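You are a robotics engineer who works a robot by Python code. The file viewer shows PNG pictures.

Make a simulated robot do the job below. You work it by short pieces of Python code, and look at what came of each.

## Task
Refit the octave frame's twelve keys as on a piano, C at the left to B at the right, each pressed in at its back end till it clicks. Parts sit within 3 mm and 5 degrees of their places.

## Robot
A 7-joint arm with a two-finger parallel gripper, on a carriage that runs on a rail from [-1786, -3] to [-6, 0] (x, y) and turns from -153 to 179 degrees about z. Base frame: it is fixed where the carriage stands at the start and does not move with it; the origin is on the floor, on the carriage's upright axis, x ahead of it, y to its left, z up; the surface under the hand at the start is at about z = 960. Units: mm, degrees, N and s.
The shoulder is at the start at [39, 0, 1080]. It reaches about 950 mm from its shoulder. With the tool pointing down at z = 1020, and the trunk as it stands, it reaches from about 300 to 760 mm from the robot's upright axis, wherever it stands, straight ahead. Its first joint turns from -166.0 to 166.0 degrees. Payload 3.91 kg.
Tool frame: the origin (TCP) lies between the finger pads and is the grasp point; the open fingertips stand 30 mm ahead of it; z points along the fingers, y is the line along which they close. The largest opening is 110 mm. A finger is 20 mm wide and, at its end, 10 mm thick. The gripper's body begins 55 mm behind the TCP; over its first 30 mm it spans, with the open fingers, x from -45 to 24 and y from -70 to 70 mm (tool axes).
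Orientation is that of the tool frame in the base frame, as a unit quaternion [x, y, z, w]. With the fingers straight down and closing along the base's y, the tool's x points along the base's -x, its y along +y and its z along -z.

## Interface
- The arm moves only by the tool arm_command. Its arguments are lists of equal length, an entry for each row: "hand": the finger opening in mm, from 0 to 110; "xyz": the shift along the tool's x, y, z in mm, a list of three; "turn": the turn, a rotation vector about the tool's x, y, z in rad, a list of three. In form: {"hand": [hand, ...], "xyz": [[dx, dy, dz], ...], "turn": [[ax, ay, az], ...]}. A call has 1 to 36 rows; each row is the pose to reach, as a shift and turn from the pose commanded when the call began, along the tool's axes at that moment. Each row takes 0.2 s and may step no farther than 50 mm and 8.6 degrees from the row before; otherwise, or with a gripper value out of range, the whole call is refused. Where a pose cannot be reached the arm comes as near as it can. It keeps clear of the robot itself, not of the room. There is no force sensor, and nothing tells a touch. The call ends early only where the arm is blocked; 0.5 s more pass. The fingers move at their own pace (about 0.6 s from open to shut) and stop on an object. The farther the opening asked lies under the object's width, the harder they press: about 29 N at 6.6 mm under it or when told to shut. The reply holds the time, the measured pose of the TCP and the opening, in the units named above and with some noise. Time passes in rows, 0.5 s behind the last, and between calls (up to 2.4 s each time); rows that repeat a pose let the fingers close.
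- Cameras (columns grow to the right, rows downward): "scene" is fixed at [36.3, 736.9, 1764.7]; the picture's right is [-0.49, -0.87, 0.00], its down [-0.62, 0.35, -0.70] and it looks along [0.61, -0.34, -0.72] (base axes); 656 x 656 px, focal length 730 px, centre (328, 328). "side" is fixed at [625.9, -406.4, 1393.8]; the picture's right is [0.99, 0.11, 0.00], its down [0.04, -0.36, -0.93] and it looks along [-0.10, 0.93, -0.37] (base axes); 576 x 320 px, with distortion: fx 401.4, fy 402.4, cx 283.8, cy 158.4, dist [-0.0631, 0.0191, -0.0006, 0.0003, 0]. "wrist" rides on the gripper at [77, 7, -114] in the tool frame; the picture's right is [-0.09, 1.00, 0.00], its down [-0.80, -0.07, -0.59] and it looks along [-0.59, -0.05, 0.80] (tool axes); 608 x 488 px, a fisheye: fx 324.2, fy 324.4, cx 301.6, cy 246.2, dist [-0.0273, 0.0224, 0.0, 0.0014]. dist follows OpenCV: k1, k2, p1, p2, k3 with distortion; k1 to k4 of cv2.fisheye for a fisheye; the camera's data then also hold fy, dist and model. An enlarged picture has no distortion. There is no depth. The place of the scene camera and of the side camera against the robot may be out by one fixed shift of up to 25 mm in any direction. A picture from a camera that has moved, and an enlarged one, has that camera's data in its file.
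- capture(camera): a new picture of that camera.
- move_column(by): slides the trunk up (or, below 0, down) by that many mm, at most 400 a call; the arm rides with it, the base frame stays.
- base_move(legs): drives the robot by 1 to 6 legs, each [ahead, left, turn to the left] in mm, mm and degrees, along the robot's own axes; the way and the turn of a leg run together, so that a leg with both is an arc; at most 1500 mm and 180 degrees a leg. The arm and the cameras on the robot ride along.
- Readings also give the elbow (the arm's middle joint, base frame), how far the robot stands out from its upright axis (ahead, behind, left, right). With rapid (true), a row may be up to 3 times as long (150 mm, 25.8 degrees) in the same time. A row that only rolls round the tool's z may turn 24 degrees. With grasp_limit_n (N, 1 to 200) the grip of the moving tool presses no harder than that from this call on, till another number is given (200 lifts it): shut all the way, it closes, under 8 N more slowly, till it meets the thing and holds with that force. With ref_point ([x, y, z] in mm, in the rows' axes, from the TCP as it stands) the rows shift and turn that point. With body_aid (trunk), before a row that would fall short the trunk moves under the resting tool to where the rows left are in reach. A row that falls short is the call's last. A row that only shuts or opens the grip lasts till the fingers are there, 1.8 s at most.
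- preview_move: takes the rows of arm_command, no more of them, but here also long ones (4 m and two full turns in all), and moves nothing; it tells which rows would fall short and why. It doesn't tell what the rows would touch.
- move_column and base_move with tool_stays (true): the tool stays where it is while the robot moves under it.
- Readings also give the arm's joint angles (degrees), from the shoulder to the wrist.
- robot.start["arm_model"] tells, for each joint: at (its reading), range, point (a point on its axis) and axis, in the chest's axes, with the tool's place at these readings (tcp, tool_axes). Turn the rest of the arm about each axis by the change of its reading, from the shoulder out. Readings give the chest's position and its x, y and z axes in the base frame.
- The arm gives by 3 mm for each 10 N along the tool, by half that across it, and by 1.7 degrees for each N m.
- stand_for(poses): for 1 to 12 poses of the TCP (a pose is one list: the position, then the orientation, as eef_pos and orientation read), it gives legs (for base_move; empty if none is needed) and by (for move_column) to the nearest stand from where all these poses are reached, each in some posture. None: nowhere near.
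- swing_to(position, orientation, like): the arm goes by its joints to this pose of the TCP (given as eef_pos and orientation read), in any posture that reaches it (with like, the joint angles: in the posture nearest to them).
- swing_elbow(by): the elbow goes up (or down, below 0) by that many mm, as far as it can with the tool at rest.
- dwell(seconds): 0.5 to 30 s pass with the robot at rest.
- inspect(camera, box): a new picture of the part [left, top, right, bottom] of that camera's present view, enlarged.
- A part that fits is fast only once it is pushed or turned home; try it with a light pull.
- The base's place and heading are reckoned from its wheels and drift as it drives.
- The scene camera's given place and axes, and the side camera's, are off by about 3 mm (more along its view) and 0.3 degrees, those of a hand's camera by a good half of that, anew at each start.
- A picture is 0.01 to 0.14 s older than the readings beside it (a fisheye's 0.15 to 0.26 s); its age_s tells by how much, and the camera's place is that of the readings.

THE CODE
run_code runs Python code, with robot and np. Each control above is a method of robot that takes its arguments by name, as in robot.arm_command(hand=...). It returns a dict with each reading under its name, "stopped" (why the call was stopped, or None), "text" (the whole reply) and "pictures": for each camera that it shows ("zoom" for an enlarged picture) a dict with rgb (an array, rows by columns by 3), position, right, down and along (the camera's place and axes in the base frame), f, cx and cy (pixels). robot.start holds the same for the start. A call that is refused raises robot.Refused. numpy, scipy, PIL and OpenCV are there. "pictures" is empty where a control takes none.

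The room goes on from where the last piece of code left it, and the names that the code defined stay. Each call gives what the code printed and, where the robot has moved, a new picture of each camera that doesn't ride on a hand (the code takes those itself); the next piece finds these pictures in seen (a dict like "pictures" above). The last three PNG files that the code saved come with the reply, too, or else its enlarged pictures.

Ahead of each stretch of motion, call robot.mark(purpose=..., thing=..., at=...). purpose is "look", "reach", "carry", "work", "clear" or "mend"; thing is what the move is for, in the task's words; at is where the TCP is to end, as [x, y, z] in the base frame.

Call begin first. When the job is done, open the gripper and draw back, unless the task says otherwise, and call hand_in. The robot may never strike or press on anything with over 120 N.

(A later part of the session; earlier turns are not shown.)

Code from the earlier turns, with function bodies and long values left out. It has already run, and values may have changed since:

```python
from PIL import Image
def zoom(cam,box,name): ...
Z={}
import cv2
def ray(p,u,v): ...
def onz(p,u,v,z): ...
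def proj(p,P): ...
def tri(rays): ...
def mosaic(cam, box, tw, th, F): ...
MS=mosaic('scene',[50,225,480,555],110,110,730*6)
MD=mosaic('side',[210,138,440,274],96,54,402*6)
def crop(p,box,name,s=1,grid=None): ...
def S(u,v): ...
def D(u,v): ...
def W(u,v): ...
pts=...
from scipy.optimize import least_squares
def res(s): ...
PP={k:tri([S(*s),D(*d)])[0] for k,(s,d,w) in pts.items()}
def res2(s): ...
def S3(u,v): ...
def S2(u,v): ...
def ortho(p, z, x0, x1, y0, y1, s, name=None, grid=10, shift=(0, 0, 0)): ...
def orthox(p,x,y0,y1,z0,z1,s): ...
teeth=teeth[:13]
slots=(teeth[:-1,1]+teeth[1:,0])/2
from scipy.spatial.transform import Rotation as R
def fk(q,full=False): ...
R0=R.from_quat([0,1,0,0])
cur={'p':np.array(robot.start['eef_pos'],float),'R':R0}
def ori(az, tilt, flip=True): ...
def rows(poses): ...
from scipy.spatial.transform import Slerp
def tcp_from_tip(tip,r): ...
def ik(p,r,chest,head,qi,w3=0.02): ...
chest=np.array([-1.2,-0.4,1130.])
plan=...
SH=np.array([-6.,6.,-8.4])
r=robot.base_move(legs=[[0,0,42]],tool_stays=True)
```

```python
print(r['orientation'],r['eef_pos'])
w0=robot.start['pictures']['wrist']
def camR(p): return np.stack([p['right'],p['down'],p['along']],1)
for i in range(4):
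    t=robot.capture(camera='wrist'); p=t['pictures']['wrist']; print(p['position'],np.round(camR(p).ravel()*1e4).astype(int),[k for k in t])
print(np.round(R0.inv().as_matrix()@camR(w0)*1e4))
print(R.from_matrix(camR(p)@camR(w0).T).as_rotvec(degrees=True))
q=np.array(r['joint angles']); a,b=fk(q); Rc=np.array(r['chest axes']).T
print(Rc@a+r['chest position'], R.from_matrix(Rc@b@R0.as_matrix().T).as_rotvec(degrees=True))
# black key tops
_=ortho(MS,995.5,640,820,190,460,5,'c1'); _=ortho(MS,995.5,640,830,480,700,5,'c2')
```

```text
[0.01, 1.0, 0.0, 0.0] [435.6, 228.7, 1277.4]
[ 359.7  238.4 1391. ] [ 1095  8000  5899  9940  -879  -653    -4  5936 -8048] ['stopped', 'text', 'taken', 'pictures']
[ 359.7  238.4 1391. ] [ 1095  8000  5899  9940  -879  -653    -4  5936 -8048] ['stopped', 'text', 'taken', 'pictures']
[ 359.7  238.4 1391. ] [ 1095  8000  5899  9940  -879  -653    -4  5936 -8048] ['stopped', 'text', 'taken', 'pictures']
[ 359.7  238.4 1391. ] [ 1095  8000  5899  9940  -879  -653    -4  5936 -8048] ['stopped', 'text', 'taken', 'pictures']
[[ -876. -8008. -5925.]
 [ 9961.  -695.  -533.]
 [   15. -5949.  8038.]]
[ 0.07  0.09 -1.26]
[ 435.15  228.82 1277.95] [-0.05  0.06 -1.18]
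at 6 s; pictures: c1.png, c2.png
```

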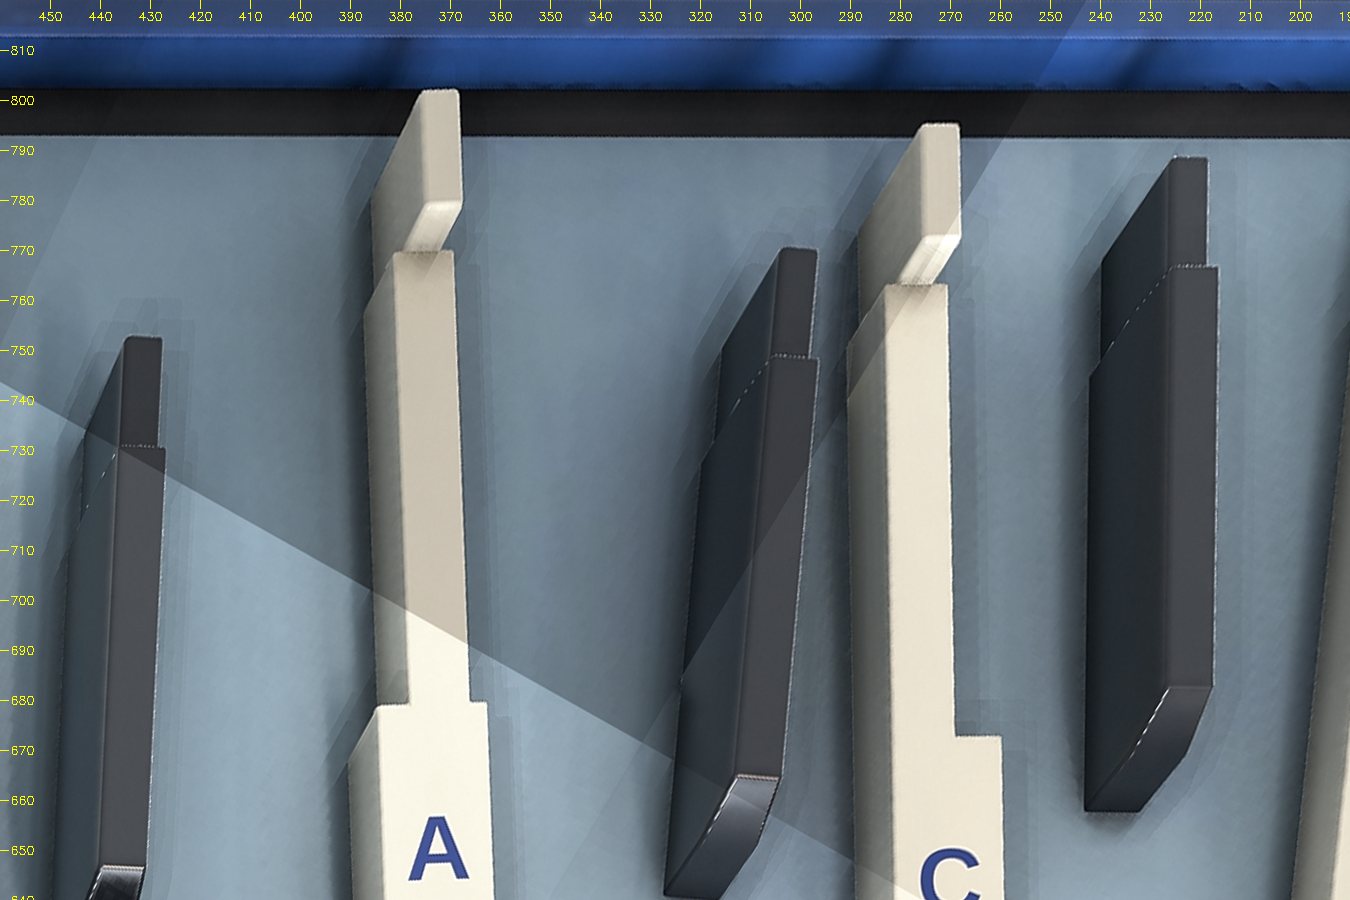

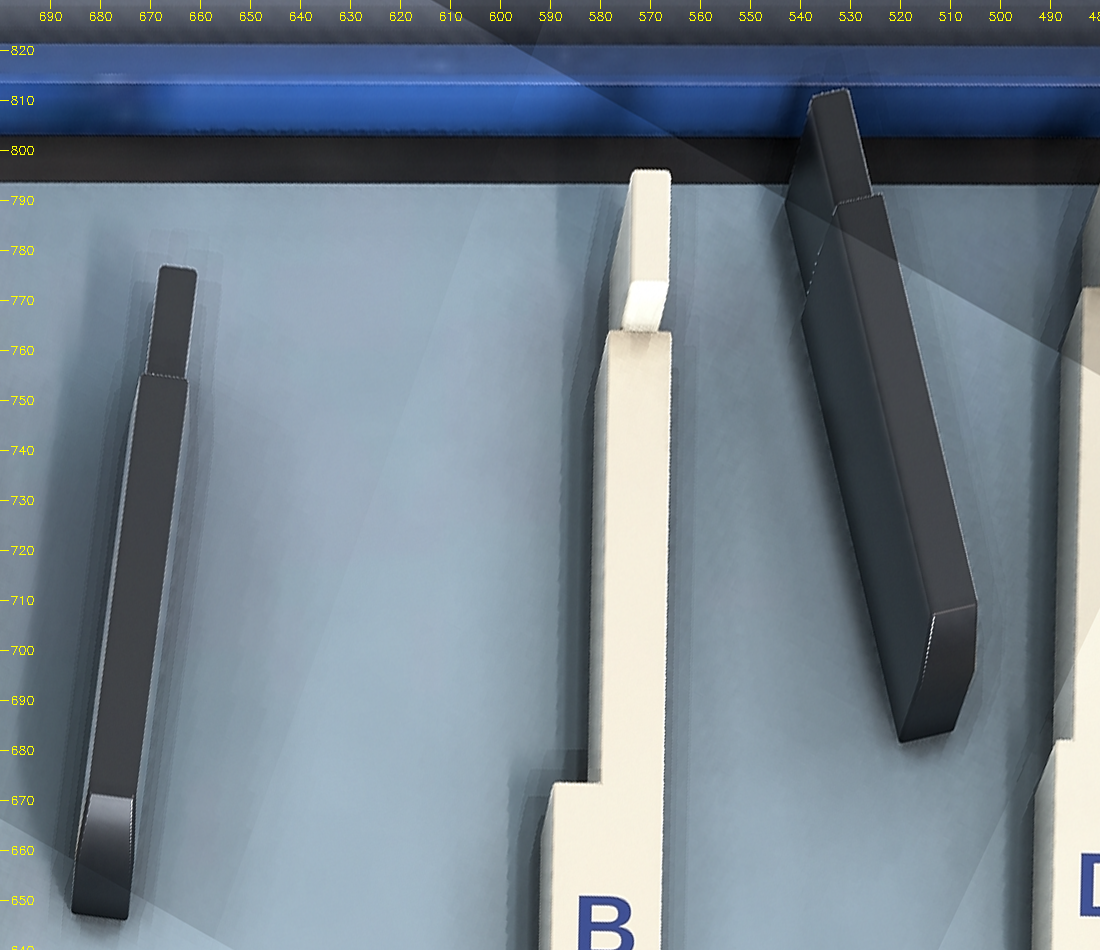

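```python
CT=R0.inv().as_matrix()@camR(w0)     # camera axes in the tool frame
def toolR(p): return R.from_matrix(camR(p)@CT.T)
cur['p']=np.array(r['eef_pos']); cur['R']=toolR(p); cur['h']=110.
LOG=[]
def path(wps,v=42.,w=7.8,acc=14.,blend=25.,vend=None):
    # wps: (p,R,hand); smooth path with rounded corners and eased ends
    P=[cur['p']]+[np.array(a[0],float) for a in wps]; Q=[cur['R']]+[a[1] for a in wps]; H=[cur['h']]+[a[2] for a in wps]
    seg=[max(np.linalg.norm(P[i+1]-P[i]),np.degrees((Q[i].inv()*Q[i+1]).magnitude())*v/w,1e-3) for i in range(len(P)-1)]
    s=np.r_[0,np.cumsum(seg)]; T=s[-1]
    def base(u): return np.array([np.interp(u,s,[a[k] for a in P]) for k in range(3)])
    def pos(u):
        for i in range(1,len(P)-1):
            b=min(blend,seg[i-1]/2,seg[i]/2)
            if abs(u-s[i])<b:
                t=(u-s[i]+b)/(2*b); return (1-t)**2*base(s[i]-b)+2*t*(1-t)*P[i]+t*t*base(s[i]+b)
        return base(u)
    sl=Slerp(s,R.concatenate(Q))
    n=1
    while True:
        st=np.array([min(v,acc*(k+.6),(vend or acc*.45)*(n-k-1+.8)**1.15) for k in range(n)])
        if st.sum()>=T: break
        n+=1
    us=np.minimum(np.cumsum(st*T/st.sum()),T)
    return [(pos(u),sl(u),float(np.interp(u,s,H))) for u in us]
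def send(ps,**kw):
    out=None
    for i in range(0,len(ps),36):
        ch=ps[i:i+36]
        out=robot.arm_command(**rows(ch),**kw)
        cur['p'],cur['R'],cur['h']=np.array(ch[-1][0],float),ch[-1][1],ch[-1][2]
        LOG.append((cur['p'].copy(),out))
        if out['stopped']: print('STOPPED',out['stopped'],out['text']); break
    e=np.array(out['eef_pos'])
    print('rows',len(ps),'t',out['time_s'],'cmd',cur['p'],'meas-cmd',e-cur['p'],'w',out['width'],'q',np.round(out['joint angles']).astype(int))
    return out
def go(wps,**kw):
    pk={k:kw.pop(k) for k in ['v','w','acc','blend','vend'] if k in kw}
    return send(path(wps,**pk),**kw)
def wcap(name=None):
    p=robot.capture(camera='wrist')['pictures']['wrist']
    if name: Image.fromarray(p['rgb']).save(name+'.png')
    print('rot err',(toolR(p)*cur['R'].inv()).as_rotvec(degrees=True))
    return p
ps=path([([465,430,1140],ori(-8,12),40)])
print(len(ps),(ps[3][1]*cur['R'].inv()).as_rotvec(degrees=True))
t=robot.preview_move(**rows(ps)); print(t['text'])
if 'every row' in t['text']:
    robot.mark(purpose='reach',thing='E key',at=[520,640,995])
    o=send(ps); w1=wcap('w1')
```

```text
27 [-2.02  0.15 19.39]
every row is in reach
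rows 27 t 12.1 cmd [ 465.  430. 1140.] meas-cmd [-0.4 -0.3 -0.6] w 40.1 q [   2   28   12   77  -17   69 -118]
rot err [-0.25  0.02  0.15]
at 12 s; pictures: scene, side, w1.png
```

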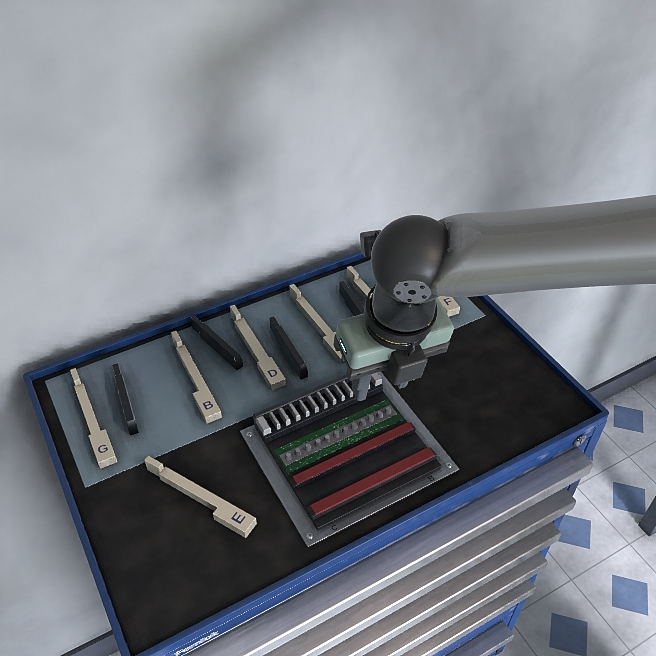

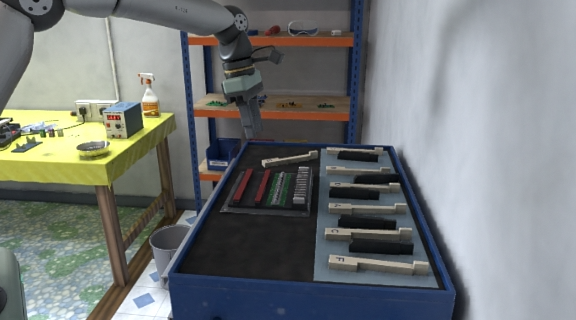

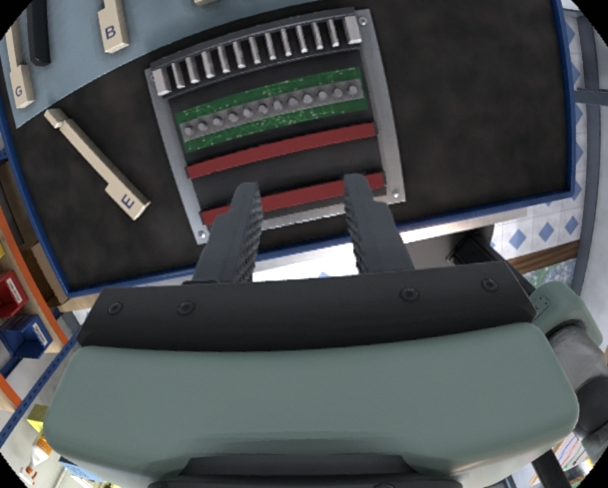

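```python
def wmosaic(box,T=150,F=1400):
    l,t,r_,b=box; tiles=[]
    nx=max(1,int(np.ceil((r_-l-12)/(T-12)))); ny=max(1,int(np.ceil((b-t-12)/(T-12))))
    for y0 in np.linspace(t,b-T,ny) if ny>1 else [t]:
        for x0 in np.linspace(l,r_-T,nx) if nx>1 else [l]:
            tiles.append(robot.inspect(camera='wrist',box=[int(x0),int(y0),int(x0)+T,int(y0)+T])['pictures']['zoom'])
    return tiles
def orthoN(tiles,z,x0,x1,y0,y1,s,name=None,grid=10,T=None):
    # rectify several pictures on plane z; T maps model points to the robot frame
    xs=np.arange(x1,x0,-1/s); ys=np.arange(y1,y0,-1/s)
    X,Y=np.meshgrid(xs,ys,indexing='ij')
    P=np.stack([X,Y,np.full_like(X,z)],-1).reshape(-1,3)
    if T is not None: P=T(P)
    o=np.zeros(X.shape+(3,),np.uint8); best=np.full(X.shape,-1.)
    for p in tiles:
        uv=proj(p,P).reshape(X.shape+(2,)).astype(np.float32); h,w=p['rgb'].shape[:2]
        d=np.minimum(np.minimum(uv[...,0],w-1-uv[...,0]),np.minimum(uv[...,1],h-1-uv[...,1]))
        m=(d>1)&(d>best); im=cv2.remap(p['rgb'],uv[...,0],uv[...,1],cv2.INTER_CUBIC); o[m]=im[m]; best[m]=d[m]
    raw=o.copy()
    if grid:
        for x in np.arange(np.ceil(x0/grid)*grid,x1,grid):
            r=int(round((x1-x)*s)); cv2.line(o,(0,r),(8,r),(255,255,0),1); cv2.putText(o,'%d'%x,(10,r+4),0,.4,(255,255,0),1)
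        for y in np.arange(np.ceil(y0/grid)*grid,y1,grid):
            c=int(round((y1-y)*s)); cv2.line(o,(c,0),(c,8),(255,255,0),1); cv2.putText(o,'%d'%y,(c-12,20),0,.4,(255,255,0),1)
    if name: Image.fromarray(o).save(name+'.png')
    return raw
Z['w1']=zoom('wrist',[135,0,415,260],'c1')
Z['d1']=zoom('side',[180,40,360,145],'c2')
Z['s1']=zoom('scene',[325,300,455,430],'c3')
W1=wmosaic([130,0,420,260])
```

```text
at 12 s; pictures: c1.png, c2.png, c3.png
```

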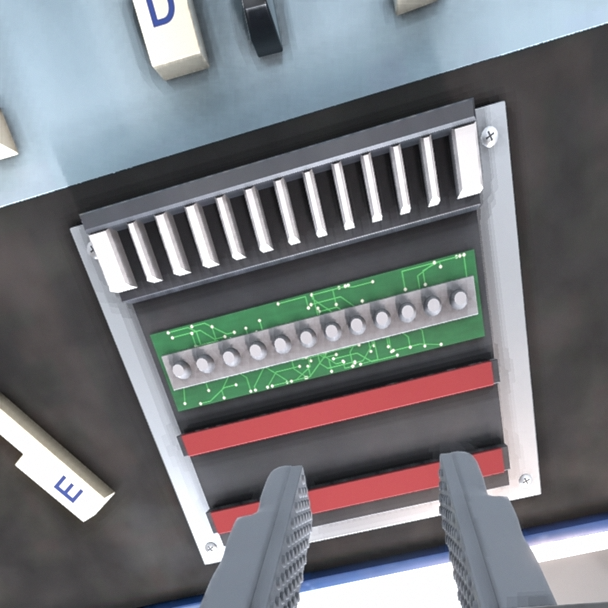

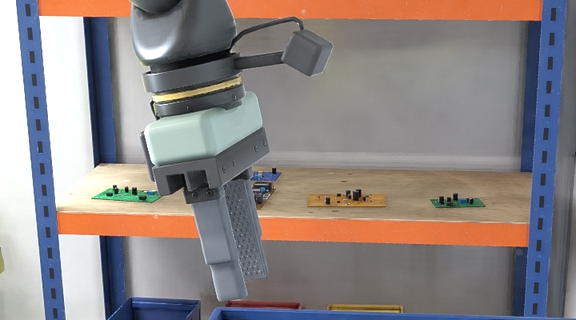

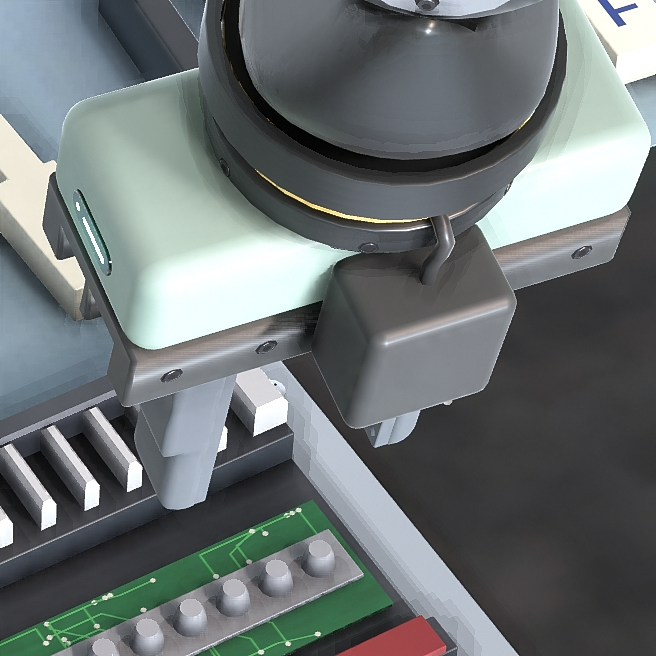

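```python
LM={'scFR':(PP['scFR'],(526,480)),'scFL':(PP['scFL'],(211,547)),'scBR':(onz(MD,573,452,974.5),(490,136)),
'plBR':(PP['plBR'],(505,101)),'plFR':(PP['plFR'],(541,494)),'plFL':(PP['plFL'],(205,564)),'plBL':(onz(MS,1140,1237,972.6),(70,228)),
'pcbBR':(PP['pcb_BR'],(474,249)),'pcbFR':(PP['pcb_FR'],(485,337)),'pcbBL':(onz(MS,1345,1351,981.6),(150,334)),'pcbFL':(onz(MS,1428,1489,981.6),(179,410)),
'f2FR':(PP['felt2_FR'],(494,386)),'f2FL':(PP['felt2_FL'],(188,456)),'domeB':(PP['domeB'],(460,299)),'domeC':(PP['domeC'],(181,371)),
'Dfr':(onz(MS,1414,961,969.7),(207,69)),'Dfl':(onz(MS,1333,992,969.7),(164,80))}
C0=np.array([520,445,985.])
def mkT(x):
    Rr=R.from_rotvec(np.radians(x[3:6])); 
    return lambda P: Rr.apply(np.array(P,float)-C0)+C0+x[:3]
A=np.array([v[0] for v in LM.values()]); B=np.array([v[1] for v in LM.values()])
s6=least_squares(lambda x:(proj(Z['w1'],mkT(x)(A))-B).ravel(),np.r_[SH,0,0,0]); print(s6.x,s6.fun.std())
s4=least_squares(lambda x:(proj(Z['w1'],mkT(np.r_[x[:3],0,0,x[3]])(A))-B).ravel(),np.r_[SH,0]); print(s4.x,s4.fun.std())
for k,a,e in zip(LM,A,s6.fun.reshape(-1,2)): print(k,a,e)
# fingers in the fixed cameras
Z['d1f']=zoom('side',[205,100,301,154],'c1')
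Rt=toolR(w1); tcp=np.array(o['eef_pos'])
def fing(tcp,Rt,h): return tcp+Rt.apply([[a,b*h/2,30] for b in (1,-1) for a in (10,-10)])
print(proj(Z['d1f'],fing(tcp,Rt,40.1)-SH)); print(proj(Z['s1'],fing(tcp,Rt,40.1)-SH)); print(proj(Z['w1'],fing(tcp,Rt,40.1)))
Z['w1f']=zoom('wrist',[225,150,385,290],'c2'); print(proj(Z['w1f'],fing(tcp,Rt,40.1)))
print(Rt.inv().apply(w1['position']-tcp))
```

```text
[-0.5   4.7  -6.05 -0.2  -0.37  0.14] 1.1366384859724046
[-0.34  4.59 -5.91  0.15] 1.1821822901669012
scFR [420.51 343.47 974.34] [-0.37  0.93]
scFL [419.47 545.51 974.64] [0.7  2.23]
scBR [589.34 343.41 974.5 ] [ 0.23 -0.4 ]
plBR [601.03 335.14 972.8 ] [-0.72 -0.73]
plFR [410.13 334.72 972.04] [-0.32 -0.99]
plFL [409.82 554.21 972.54] [ 0.46 -0.28]
plBL [600.8  554.29 972.6 ] [0.47 1.21]
pcbBR [545.16 358.61 981.81] [-0.32  0.93]
pcbFR [505.48 358.65 981.12] [-1.02 -0.71]
pcbBL [545.35 530.49 981.6 ] [0.57 1.16]
pcbFL [505.71 530.79 981.6 ] [-0.58  0.9 ]
f2FR [481.44 358.99 990.11] [-1.51 -0.78]
f2FL [481.25 530.64 990.48] [1.33 0.74]
domeB [525.21 369.6  989.06] [-0.27  0.3 ]
domeC [525.59 520.03 989.11] [-3.07 -0.67]
Dfr [644.2  464.03 969.7 ] [ 2.09 -1.58]
Dfl [645.09 484.86 969.7 ] [ 2.   -1.34]
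[[315.36 220.91]
 [264.33 227.69]
 [347.15 188.66]
 [297.96 195.37]]
[[333.15 373.91]
 [368.4  446.58]
 [172.98 423.44]
 [206.77 497.58]]
[[435.87 465.25]
 [436.61 520.49]
 [307.79 475.5 ]
 [317.45 529.32]]
[[438.51 170.34]
 [440.21 298.3 ]
 [141.76 194.09]
 [164.15 318.78]]
[  78.84    6.42 -113.96]
at 12 s; pictures: c1.png, c2.png
```

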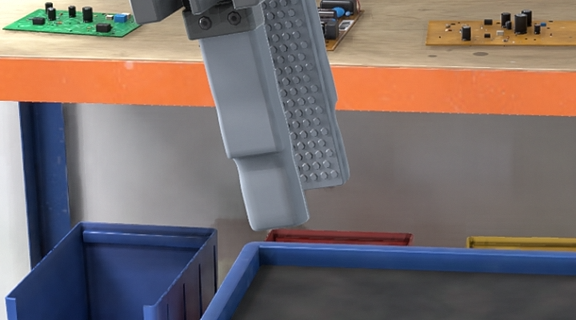

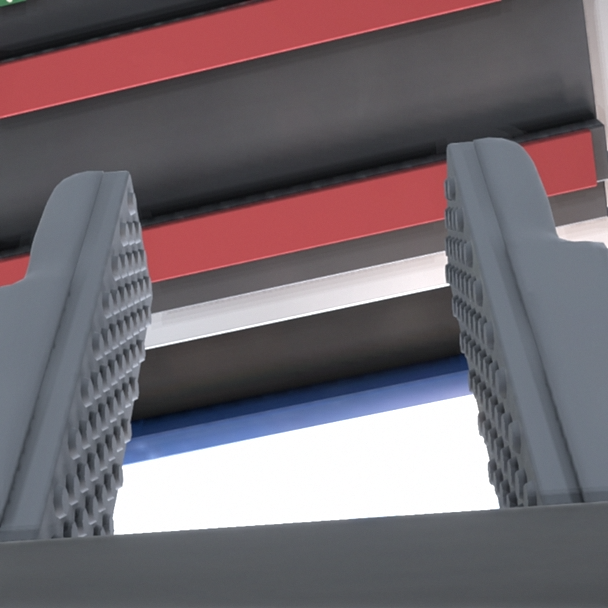

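```python
print({a:b for a,b in Z['w1f'].items() if a!='rgb'})
print(proj(w1,fing(tcp,Rt,40.1)))
print(proj(w0,fing(np.array(robot.start['eef_pos']),R0,110)))
crop(w1,[215,160,385,290],'c1',6,10)
crop(w0,[140,150,480,290],'c2',4,10)
```

```text
{'position': array([ 516.7,  416.6, 1267.3]), 'right': array([-0.22, -0.98, -0.02]), 'down': array([-0.89,  0.19,  0.41]), 'along': array([-0.4 ,  0.11, -0.91]), 'f': 1165.1, 'cx': 290.3, 'cy': 405.6, 'age_s': 0.231}
[[342.03 181.99]
 [342.94 216.59]
 [260.98 188.32]
 [266.71 222.18]]
[[407.66 173.01]
 [404.91 207.56]
 [191.2  190.27]
 [200.43 222.77]]
at 12 s; pictures: c1.png, c2.png
```

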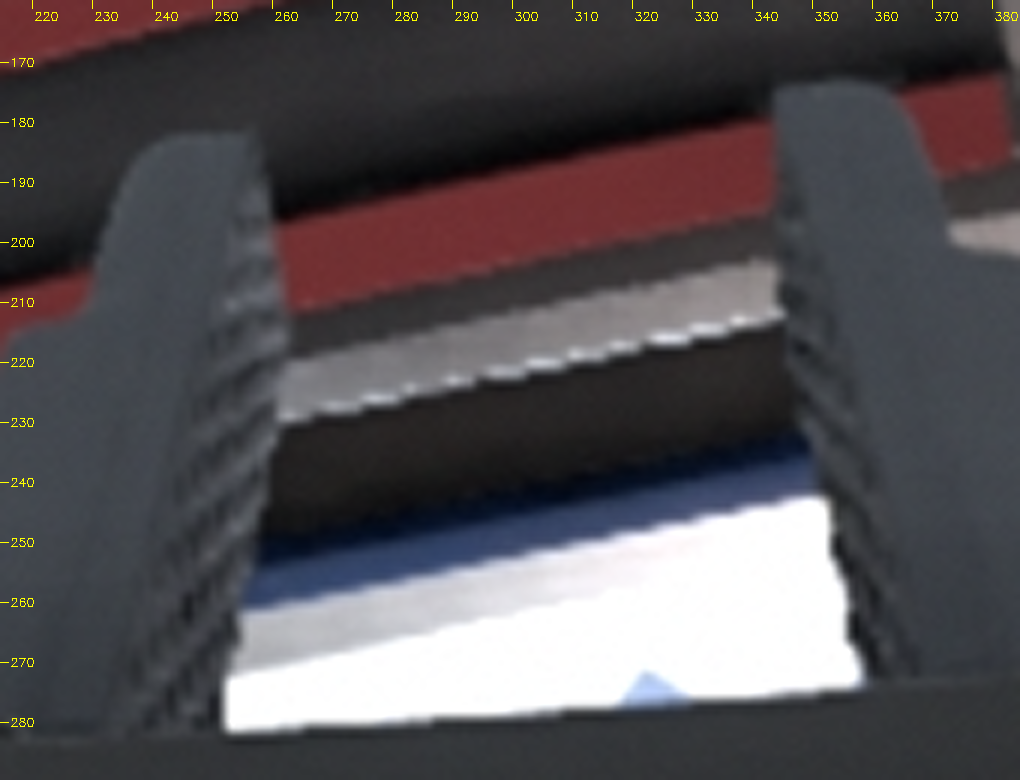

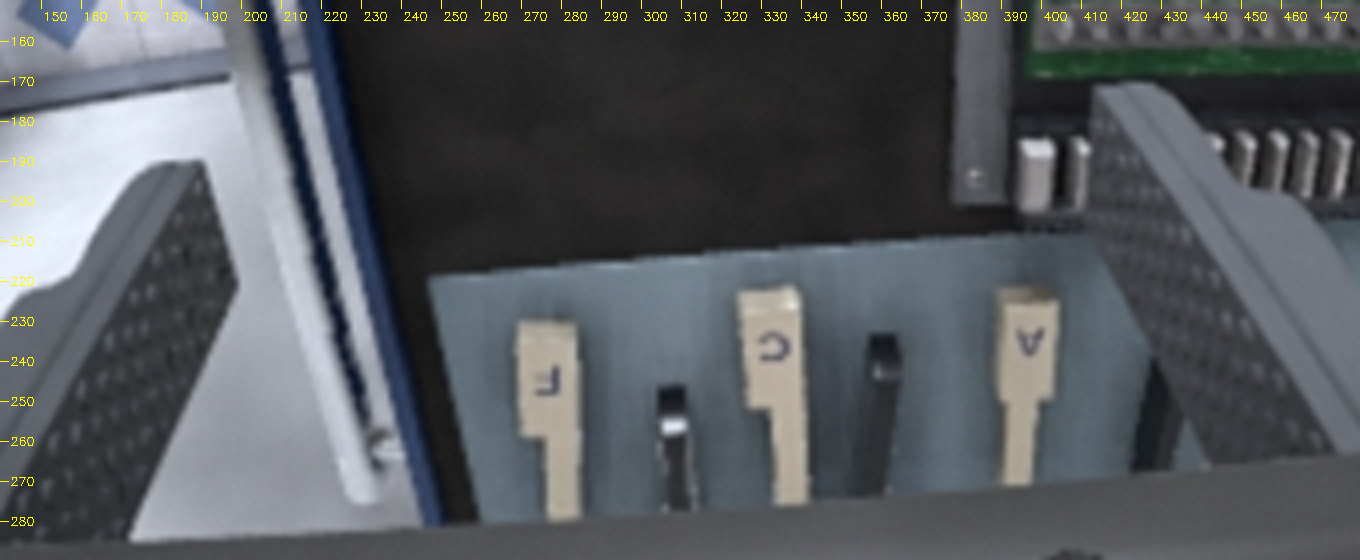

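```python
MOUNT=np.array([77.2,7.2,-114.])
def toolP(p): return np.array(p['position'])-toolR(p).apply(MOUNT)
print(toolP(w0)-robot.start['eef_pos'],toolP(w1)-o['eef_pos'])
def fixw(p,d):
    Rt=toolR(p); q=dict(p); Rd=Rt*R.from_rotvec(np.radians(d[3:]))*Rt.inv()
    q['position']=np.array(p['position'])+Rt.apply(d[:3])
    for k in('right','down','along'): q[k]=Rd.apply(np.array(p[k],float))
    return q
A0=np.array([PP[k] for k in pts]); B0=np.array([pts[k][2] for k in pts])
def corners(p,h,a,b): return toolP(p)+toolR(p).apply([[s*a,t*(h/2+b),30] for t in (1,-1) for s in (1,-1)])
def inv(T,P,x):
    return R.from_rotvec(np.radians(x[3:6])).inv().apply(P-C0-x[:3])+C0
def resid(v):
    x=v[:6]; d=v[6:12]; a,b,yaw=v[12:15]; T=mkT(x); Ry=R.from_euler('z',yaw,degrees=True)
    r=[(proj(fixw(Z['w1'],d),T(A))-B).ravel()/1.5,(proj(fixw(Z['w_frame'],d),Ry.apply(T(A0)))-B0).ravel()/1.5]
    c1=corners(w1,40.1,a,b); c0=corners(w0,110,a,b)
    r.append((proj(fixw(Z['w1f'],d),c1)[[0,2]]-[[447,143],[128,171]]).ravel()/1.5)
    r.append((proj(fixw(w0,d),c0)-[[413,171.5],[411,206],[190.5,190],[199,221]]).ravel()/.7)
    c0F=inv(T,Ry.inv().apply(c0),x); c1F=inv(T,c1,x)
    r.append((proj(Z['s_f'],c0F)[[2,3]]-[[497,400],[442,357]]).ravel()/4)
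    r.append((proj(Z['d_f'],c0F)[[0,1]]-[[342,261],[387,262]]).ravel()/3)
    r.append((proj(Z['d1f'],c1F)[[2]]-[[344,184]]).ravel()/3)
    r+= [x[3:]/.3,d[:3]/1.7,d[3:]/.2,[(a-10)/.5,yaw/.3]]
    return np.concatenate(r)
sol=least_squares(resid,np.r_[SH,0,0,0,np.zeros(6),10,1.5,0]); v=sol.x
print(v[:6],v[6:12],v[12:]); print(sol.fun[-42:]); 
print(np.sqrt(np.diag(np.linalg.inv(sol.jac.T@sol.jac))))
XF=v[:6].copy(); DM=v[6:12].copy(); TF=mkT(XF)
print(TF([[565.6,520,991],[565.6,369.5,991],[530,640,969.3],[710,175,969.7],[650,725,969.7]]))
```

```text
[1.6 0.8 0. ] [1.7  0.55 0.3 ]
[-3.29  5.63 -8.41 -0.01  0.03  0.12] [-2.69 -0.74  1.78 -0.03 -0.16  0.03] [9.67 1.06 0.02]
[ 0.56 -0.03  0.21  0.53 -1.1   1.28 -0.3  -0.58  0.85 -0.06  0.54 -0.84 -0.63  0.78  0.72 -0.62 -0.39  0.1  -0.45  0.94  0.7  -0.73 -0.03 -0.76
 -0.05  0.01  0.01 -0.76 -0.03  0.23  0.79 -0.04  0.1   0.4  -1.58 -0.44  1.04 -0.14 -0.79  0.16 -0.67  0.05]
[0.3  0.33 0.56 0.15 0.11 0.12 0.47 0.3  0.58 0.08 0.09 0.12 0.15 0.18 0.08]
[[562.16 525.73 982.55]
 [562.47 375.23 982.58]
 [526.29 645.65 960.84]
 [707.27 181.03 961.25]
 [646.11 730.9  961.16]]
at 12 s; pictures: none, as the robot has not moved
```

```python
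EO=np.array([1.65,0.7,0.1])   # eef reading -> working frame
cur['p']=cur['p']+EO
def send(ps,**kw):
    out=None
    for i in range(0,len(ps),36):
        ch=ps[i:i+36]
        out=robot.arm_command(**rows(ch),**kw)
        cur['p'],cur['R'],cur['h']=np.array(ch[-1][0],float),ch[-1][1],ch[-1][2]
        LOG.append((cur['p'].copy(),out))
        if out['stopped']: print('STOPPED',out['stopped'],out['text']); break
    e=np.array(out['eef_pos'])+EO
    print('rows',len(ps),'t',out['time_s'],'cmd',cur['p'],'meas-cmd',e-cur['p'],'w',out['width'],'q',np.round(out['joint angles']).astype(int))
    return out
def wcap(name=None):
    p=robot.capture(camera='wrist')['pictures']['wrist']
    if name: Image.fromarray(p['rgb']).save(name+'.png')
    print('  pos err',toolP(p)-cur['p'],'rot err',(toolR(p)*cur['R'].inv()).as_rotvec(degrees=True))
    return p
KF={'A':(781.4,369.5,1.95),'C':(774.5,269.6,.94),'F':(781.6,164.75,-5.9),'G':(775.4,719.5,-2.0),'B':(775.1,569.4,-.94),'D':(784.1,471.9,-1.1),'E':(586.1,667,28.8),
'k3':(730.7,431.8,-2.45),'k4':(748.6,301,-5.1),'k5':(766.8,221.2,-.48),'k1':(754.8,667.2,-7.1),'k2':(790.2,528.2,13.2)}
KEY={k:(TF([a[0],a[1],969.3 if k=='E' else 969.7]),a[2]+XF[5]) for k,a in KF.items()}
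NAMES=['C','C#','D','D#','E','F','F#','G','G#','A','A#','B']
SLOT={n:TF([565.6,y,991.0]) for n,y in zip(NAMES,slots)}
# key outlines (key frame: origin at the shoulder's bottom centre, x towards the tab)
WK={'C':(12.75,6.4,-15.9),'D':(15.2,11.15,-11.15),'E':(12.75,15.9,-6.4),'F':(13.,6.5,-15.8),'G':(12.4,9.9,-12.4),'A':(12.3,12.4,-9.9),'B':(12.75,15.9,-6.4)}
def kpts(s,yaw,P): return np.array(s)+R.from_euler('z',yaw,degrees=True).apply(P)
def outline(k):
    if k in WK:
        w,l,r=WK[k]; w/=2
        return [[[0,w,14],[-92.3,w,14],[-92.3,l,14],[-139.3,l,14],[-139.3,r,14],[-92.3,r,14],[-92.3,-w,14],[0,-w,14],[0,w,14]],[[0,4,23.5],[24,4,23.5],[24,-4,23.5],[0,-4,23.5],[0,4,23.5]]]
    return [[[0,4.6,26],[-84.2,4.6,26],[-84.2,-4.6,26],[0,-4.6,26],[0,4.6,26]],[[0,4,23.5],[24,4,23.5],[24,-4,23.5],[0,-4,23.5]],[[-84.2,4.6,26],[-90,5.75,14.5],[-90,5.75,0],[-90,-5.75,0],[-90,-5.75,14.5],[-84.2,-4.6,26]]]
def grip(s,yaw,d,h,tilt,lat=0):
    r=ori(yaw,tilt); return kpts(s,yaw,[-d,lat,h])-r.apply([-10,0,30]),r
def overlay(p,polys,name,s=1,col=(255,0,0)):
    im=cv2.resize(p['rgb'],None,fx=s,fy=s,interpolation=cv2.INTER_CUBIC)
    for L in polys:
        uv=(proj(p,L)+.5)*s-.5
        cv2.polylines(im,[np.round(uv*16).astype(np.int32)],False,col,1,cv2.LINE_AA,4)
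    Image.fromarray(im).save(name+'.png')
def wz(box): return fixw(robot.inspect(camera='wrist',box=box)['pictures']['zoom'],DM)
UP=np.array([0,0,1.])
gp,gr=grip(*KEY['E'],24,3,35)
ps=path([(gp+UP*60-gr.apply([0,0,25]),gr,28),(gp+UP*25,gr,28)])
t=robot.preview_move(**rows(ps)); print(t['text'])
robot.mark(purpose='reach',thing='E key',at=list(gp))
o=send(ps); w2=wcap('w2')
z=wz([190,40,410,260]); overlay(z,[kpts(*KEY['E'],L) for L in outline('E')],'c1',2)
```

```text
every row is in reach
rows 11 t 14.7 cmd [ 553.44  656.8  1019.12] meas-cmd [-1.89  0.8   0.38] w 28.4 q [  -8   61   14   43  -35   48 -140]
  pos err [-2.88 -1.09 -0.28] rot err [-0.01  0.13  0.16]
at 15 s; pictures: scene, side, w2.png, c1.png
```

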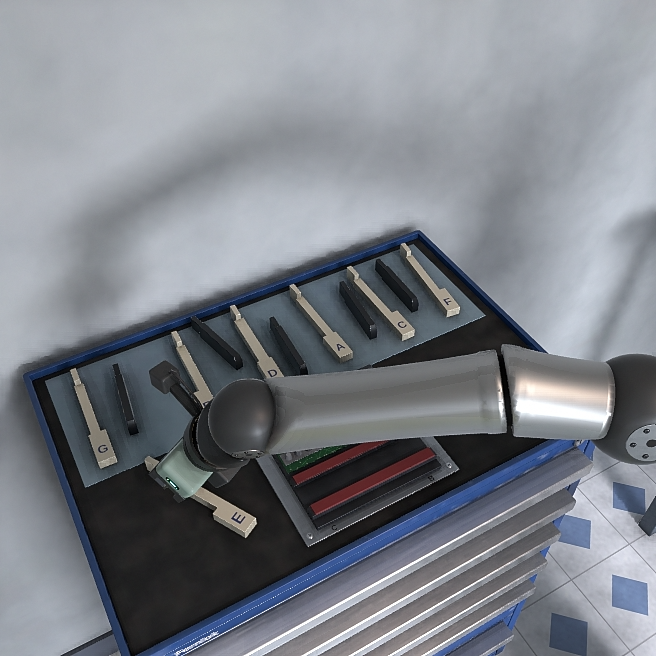

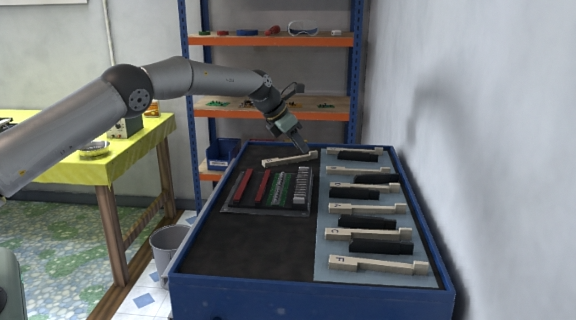

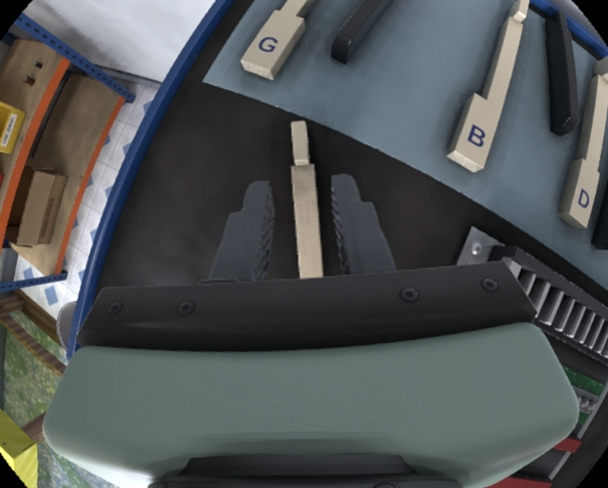

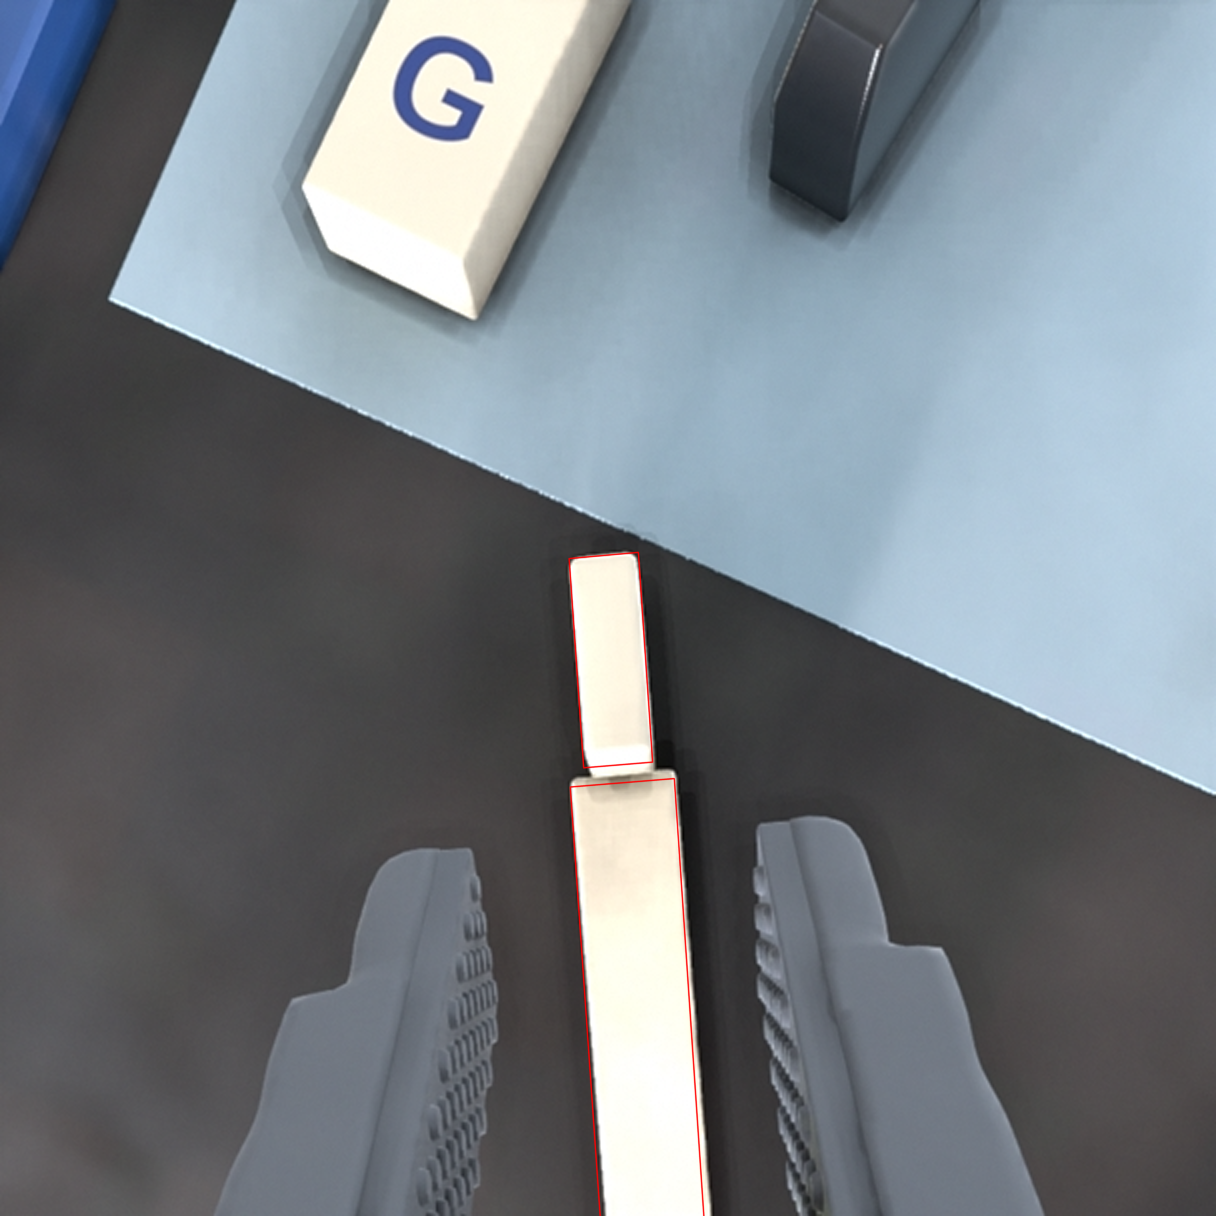

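```python
ERR={'p':np.zeros(3),'R':R.identity()}
def meas(name=None):
    p=wcap(name); ERR['p']=toolP(p)-cur['p']; ERR['R']=toolR(p)*cur['R'].inv(); return p
def comp(p,r,h): return (np.array(p)-ERR['p'],ERR['R'].inv()*r,h)
def hold(h,n=1): return [(cur['p'].copy(),cur['R'],h)]*n
ERR['p']=toolP(w2)-cur['p']; ERR['R']=toolR(w2)*cur['R'].inv()
ps=path([comp(gp,gr,24)],v=12,acc=8)
ps+=[(ps[-1][0],ps[-1][1],0.)]
o=send(ps); w3=wcap('w3')
z=wz([220,60,380,220]); overlay(z,[kpts(*KEY['E'],L) for L in outline('E')],'c1',2)
print(toolP(w3)-gp)
Z['t']=zoom('side',[245,125,341,179],'c2')
```

```text
rows 5 t 16.2 cmd [556.32 657.89 994.4 ] meas-cmd [-1.97 -0.49 -2.  ] w 11.8 q [  -8   63   13   43  -36   46 -138]
  pos err [-2.93  0.16 -0.49] rot err [-0.22 -0.   -0.3 ]
[-0.05  1.25 -0.21]
at 16 s; pictures: scene, side, w3.png, c1.png, c2.png
```

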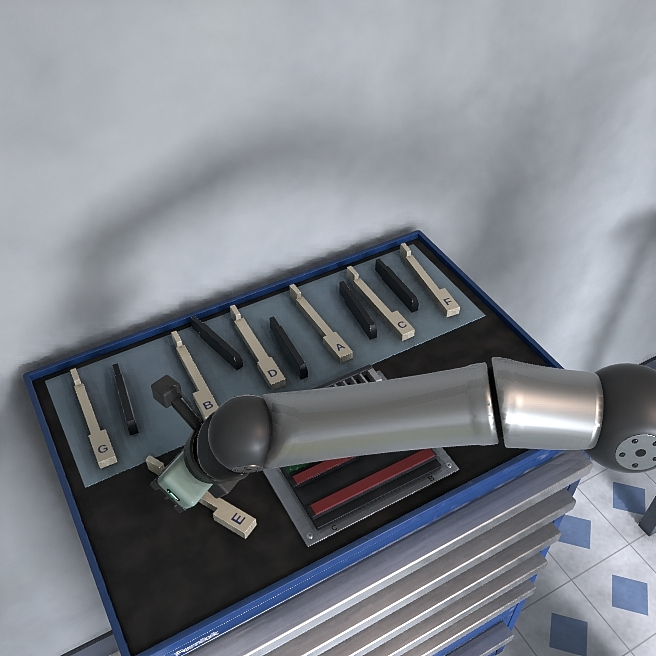

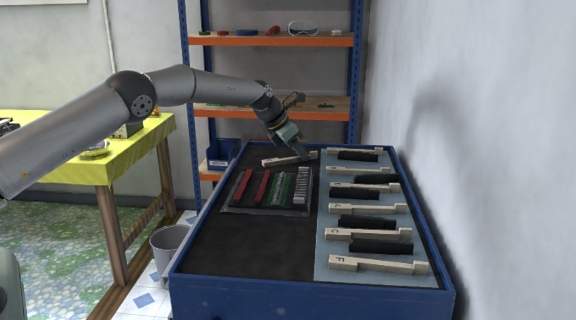

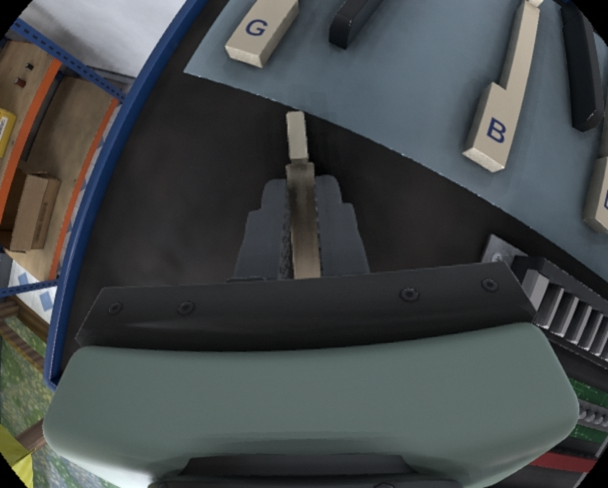

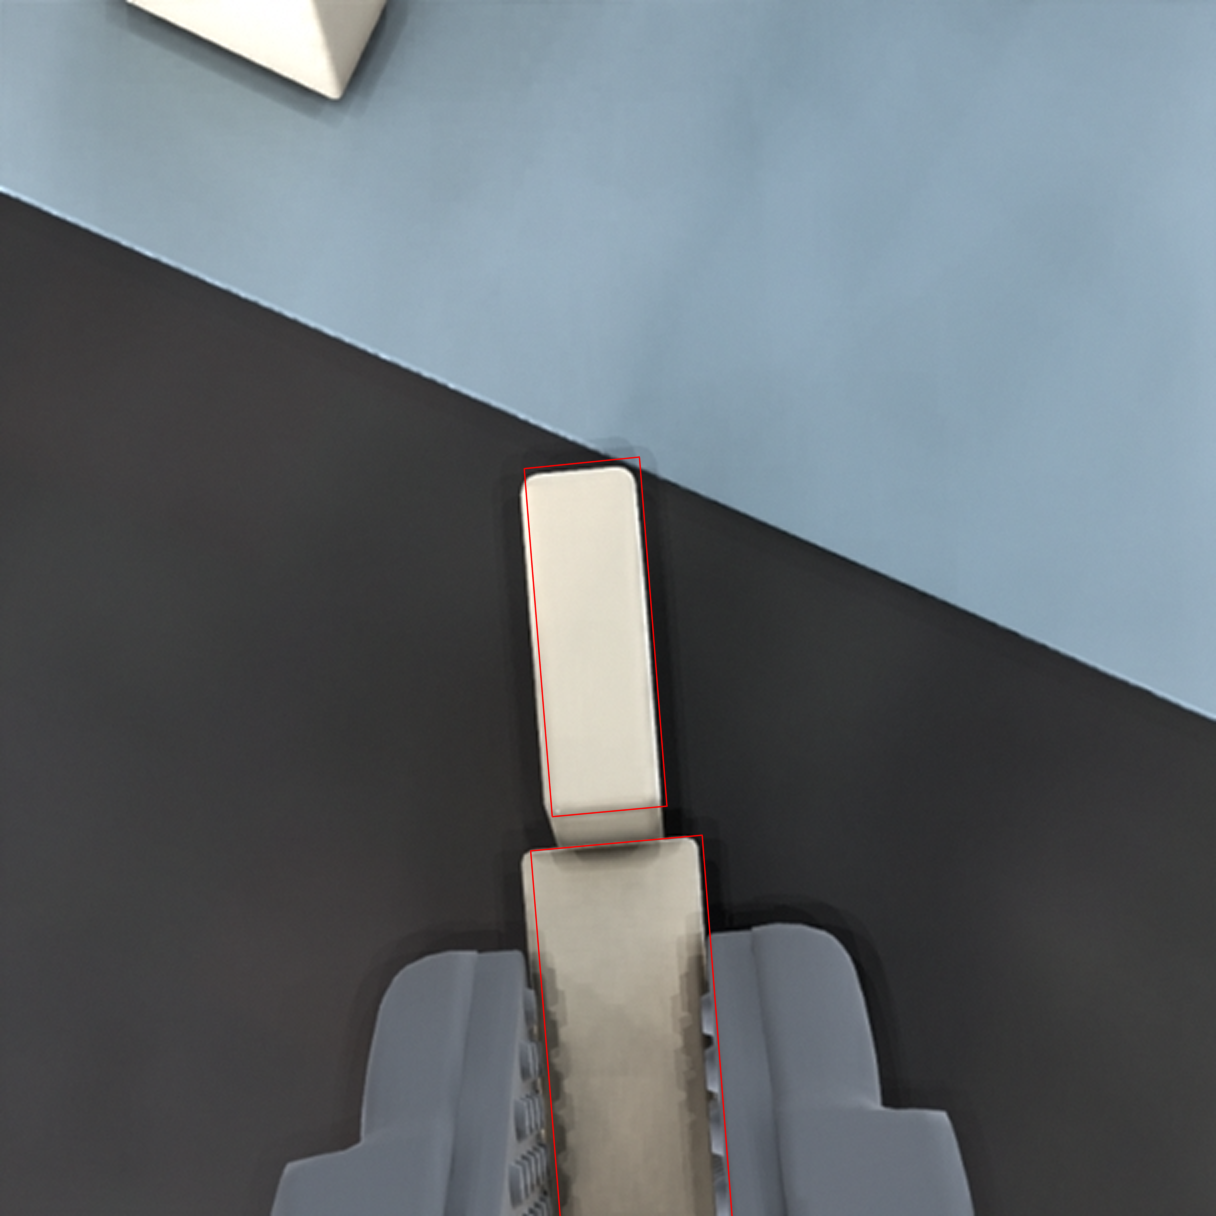

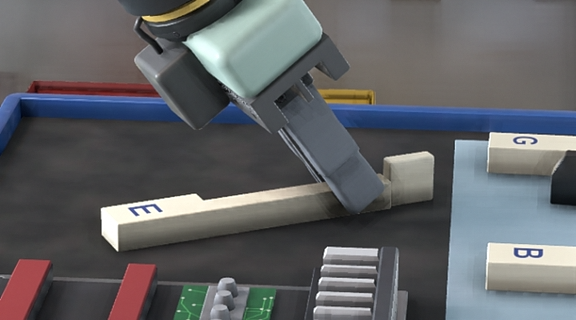

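```python
from scipy.ndimage import map_coordinates, gaussian_filter
def edgepts(p,segs,rad=12,n=12,sig=1.2,thr=3):
    # segs: (A,B,pol) 3D; pol=+1: brighter on the right of A->B in the picture, -1 darker, 0 any
    g=gaussian_filter(p['rgb'].astype(float).mean(2),sig); h,w=g.shape; out=[]
    for i,(a,b,pol) in enumerate(segs):
        ts=np.linspace(.1,.9,n); P=np.outer(1-ts,a)+np.outer(ts,b); uv=proj(p,P)
        d=uv[-1]-uv[0]; d/=np.linalg.norm(d); nr=np.array([-d[1],d[0]]); ks=np.arange(-rad,rad+.01,.25)
        for t,c in zip(ts,uv):
            S_=c+np.outer(ks,nr)
            if S_.min()<2 or S_[:,0].max()>w-3 or S_[:,1].max()>h-3: continue
            gr=np.gradient(map_coordinates(g,[S_[:,1],S_[:,0]],order=1))*4
            gr=np.abs(gr) if pol==0 else gr*pol
            j=np.argmax(gr)
            if gr[j]>thr and 0<j<len(ks)-1: out.append((i,t,S_[j],nr))
    return out
def fitpose(p,segfun,x0,prior,rads=(14,6),**kw):
    x=np.array(x0,float)
    for rad in rads:
        E=edgepts(p,segfun(x),rad,**kw)
        idx=np.array([e[0] for e in E]); ts=np.array([e[1] for e in E])[:,None]; UV=np.array([e[2] for e in E]); N=np.array([e[3] for e in E])
        def f(x):
            sg=segfun(x); a=np.array([s[0] for s in sg])[idx]; b=np.array([s[1] for s in sg])[idx]
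            return np.r_[((proj(p,a*(1-ts)+b*ts)-UV)*N).sum(1),(x-x0)/np.array(prior)]
        s=least_squares(f,x,loss='soft_l1',f_scale=.7); x=s.x
    return x,len(E),np.median(np.abs(s.fun[:len(E)]))
def inhand(k,d,h,tilt,box=(220,50,390,220),show=None,stem=None):
    # key pose in the tool frame: nominal from the grasp, refined from the wrist picture
    z0=robot.inspect(camera='wrist',box=list(box))['pictures']['zoom']; z=fixw(z0,DM)
    tp,tr=toolP(z0),toolR(z0); g,r=grip(np.zeros(3),0,d,h,tilt)
    def pose(x): return r.inv().apply(np.array([x[0],x[1],0])-g), r.inv()*R.from_euler('z',x[2],degrees=True)
    def tow(x,L): s,q=pose(x); return tp+tr.apply(s+q.apply(L))
    if k in WK:
        w=WK[k][0]/2; e=stem or (-(d-19),-.8)
        L=[([1,4,23],[22,4,23],1),([22,-4,23],[1,-4,23],1),([23.3,3,23],[23.3,-3,23],1),([e[0],w,13.6],[e[1],w,13.6],1),([e[1],-w,13.6],[e[0],-w,13.6],1)]
    else:
        L=[([1,4,23],[22,4,23],-1),([22,-4,23],[1,-4,23],-1),([23.3,3,23],[23.3,-3,23],-1)]
    x,n,e=fitpose(z,lambda x:[(tow(x,a),tow(x,b),c) for a,b,c in L],np.zeros(3),[3,1,.15 if d<50 else 1],rads=(18,6))
    print('  in hand dx,dy,yaw',x,n,'res %.2f'%e)
    if show: overlay(z,[tow(x,np.array(l)) for l in outline(k)],show,1)
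    return pose(x)
def outline(k):
    tab=[[0,4,23],[23.3,4,23],[23.3,-4,23],[0,-4,23]]
    if k in WK:
        w,l,r=WK[k]; w/=2
        return [[[0,w,14],[-92.3,w,14],[-92.3,l,14],[-139.3,l,14],[-139.3,r,14],[-92.3,r,14],[-92.3,-w,14],[0,-w,14],[0,w,14]],tab]
    return [[[0,4.6,26],[-84.2,4.6,26],[-84.2,-4.6,26],[0,-4.6,26],[0,4.6,26]],tab,[[-84.2,4.6,26],[-90,5.75,14.5],[-90,5.75,0],[-90,-5.75,0],[-90,-5.75,14.5],[-84.2,-4.6,26]]]
IH=inhand('E',24,3,35,show='c1')
def toolfor(s,yaw,ih,pitch=0):
    r=R.from_euler('z',yaw,degrees=True)*R.from_euler('y',pitch,degrees=True)*ih[1].inv(); return np.array(s)-r.apply(ih[0]),r
FY=XF[5]
hp,hr=toolfor(SLOT['E']+[0,0,18],FY,IH)
ps=path([(cur['p']+UP*55,cur['R'],0),(hp+UP*22,hr,0),(hp,hr,0)],blend=30)
print(robot.preview_move(**rows(ps))['text'])
robot.mark(purpose='carry',thing='E key',at=list(hp-UP*18))
o=send(ps); w4=meas('w4')
def combpolys():
    L=[]
    for a,b in teeth: L.append(TF([[566.8,a-1.2,1003],[589.5,a-1.2,1003],[589.5,b+1.2,1003],[566.8,b+1.2,1003],[566.8,a-1.2,1003]]))
    return L
z=wz([220,50,390,220]); overlay(z,combpolys(),'c2',2)
```

```text
in hand dx,dy,yaw [-0.03 -0.28 -0.02] 60 res 0.54
every row is in reach
rows 11 t 18.7 cmd [ 529.29  469.36 1033.87] meas-cmd [-1.14  0.44  0.43] w 11.8 q [ -11   37   -3   85  -39   41 -105]
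  pos err [-2.2  -0.73  0.31] rot err [-0.49 -0.06 -0.1 ]
at 19 s; pictures: scene, side, c1.png, w4.png, c2.png
```

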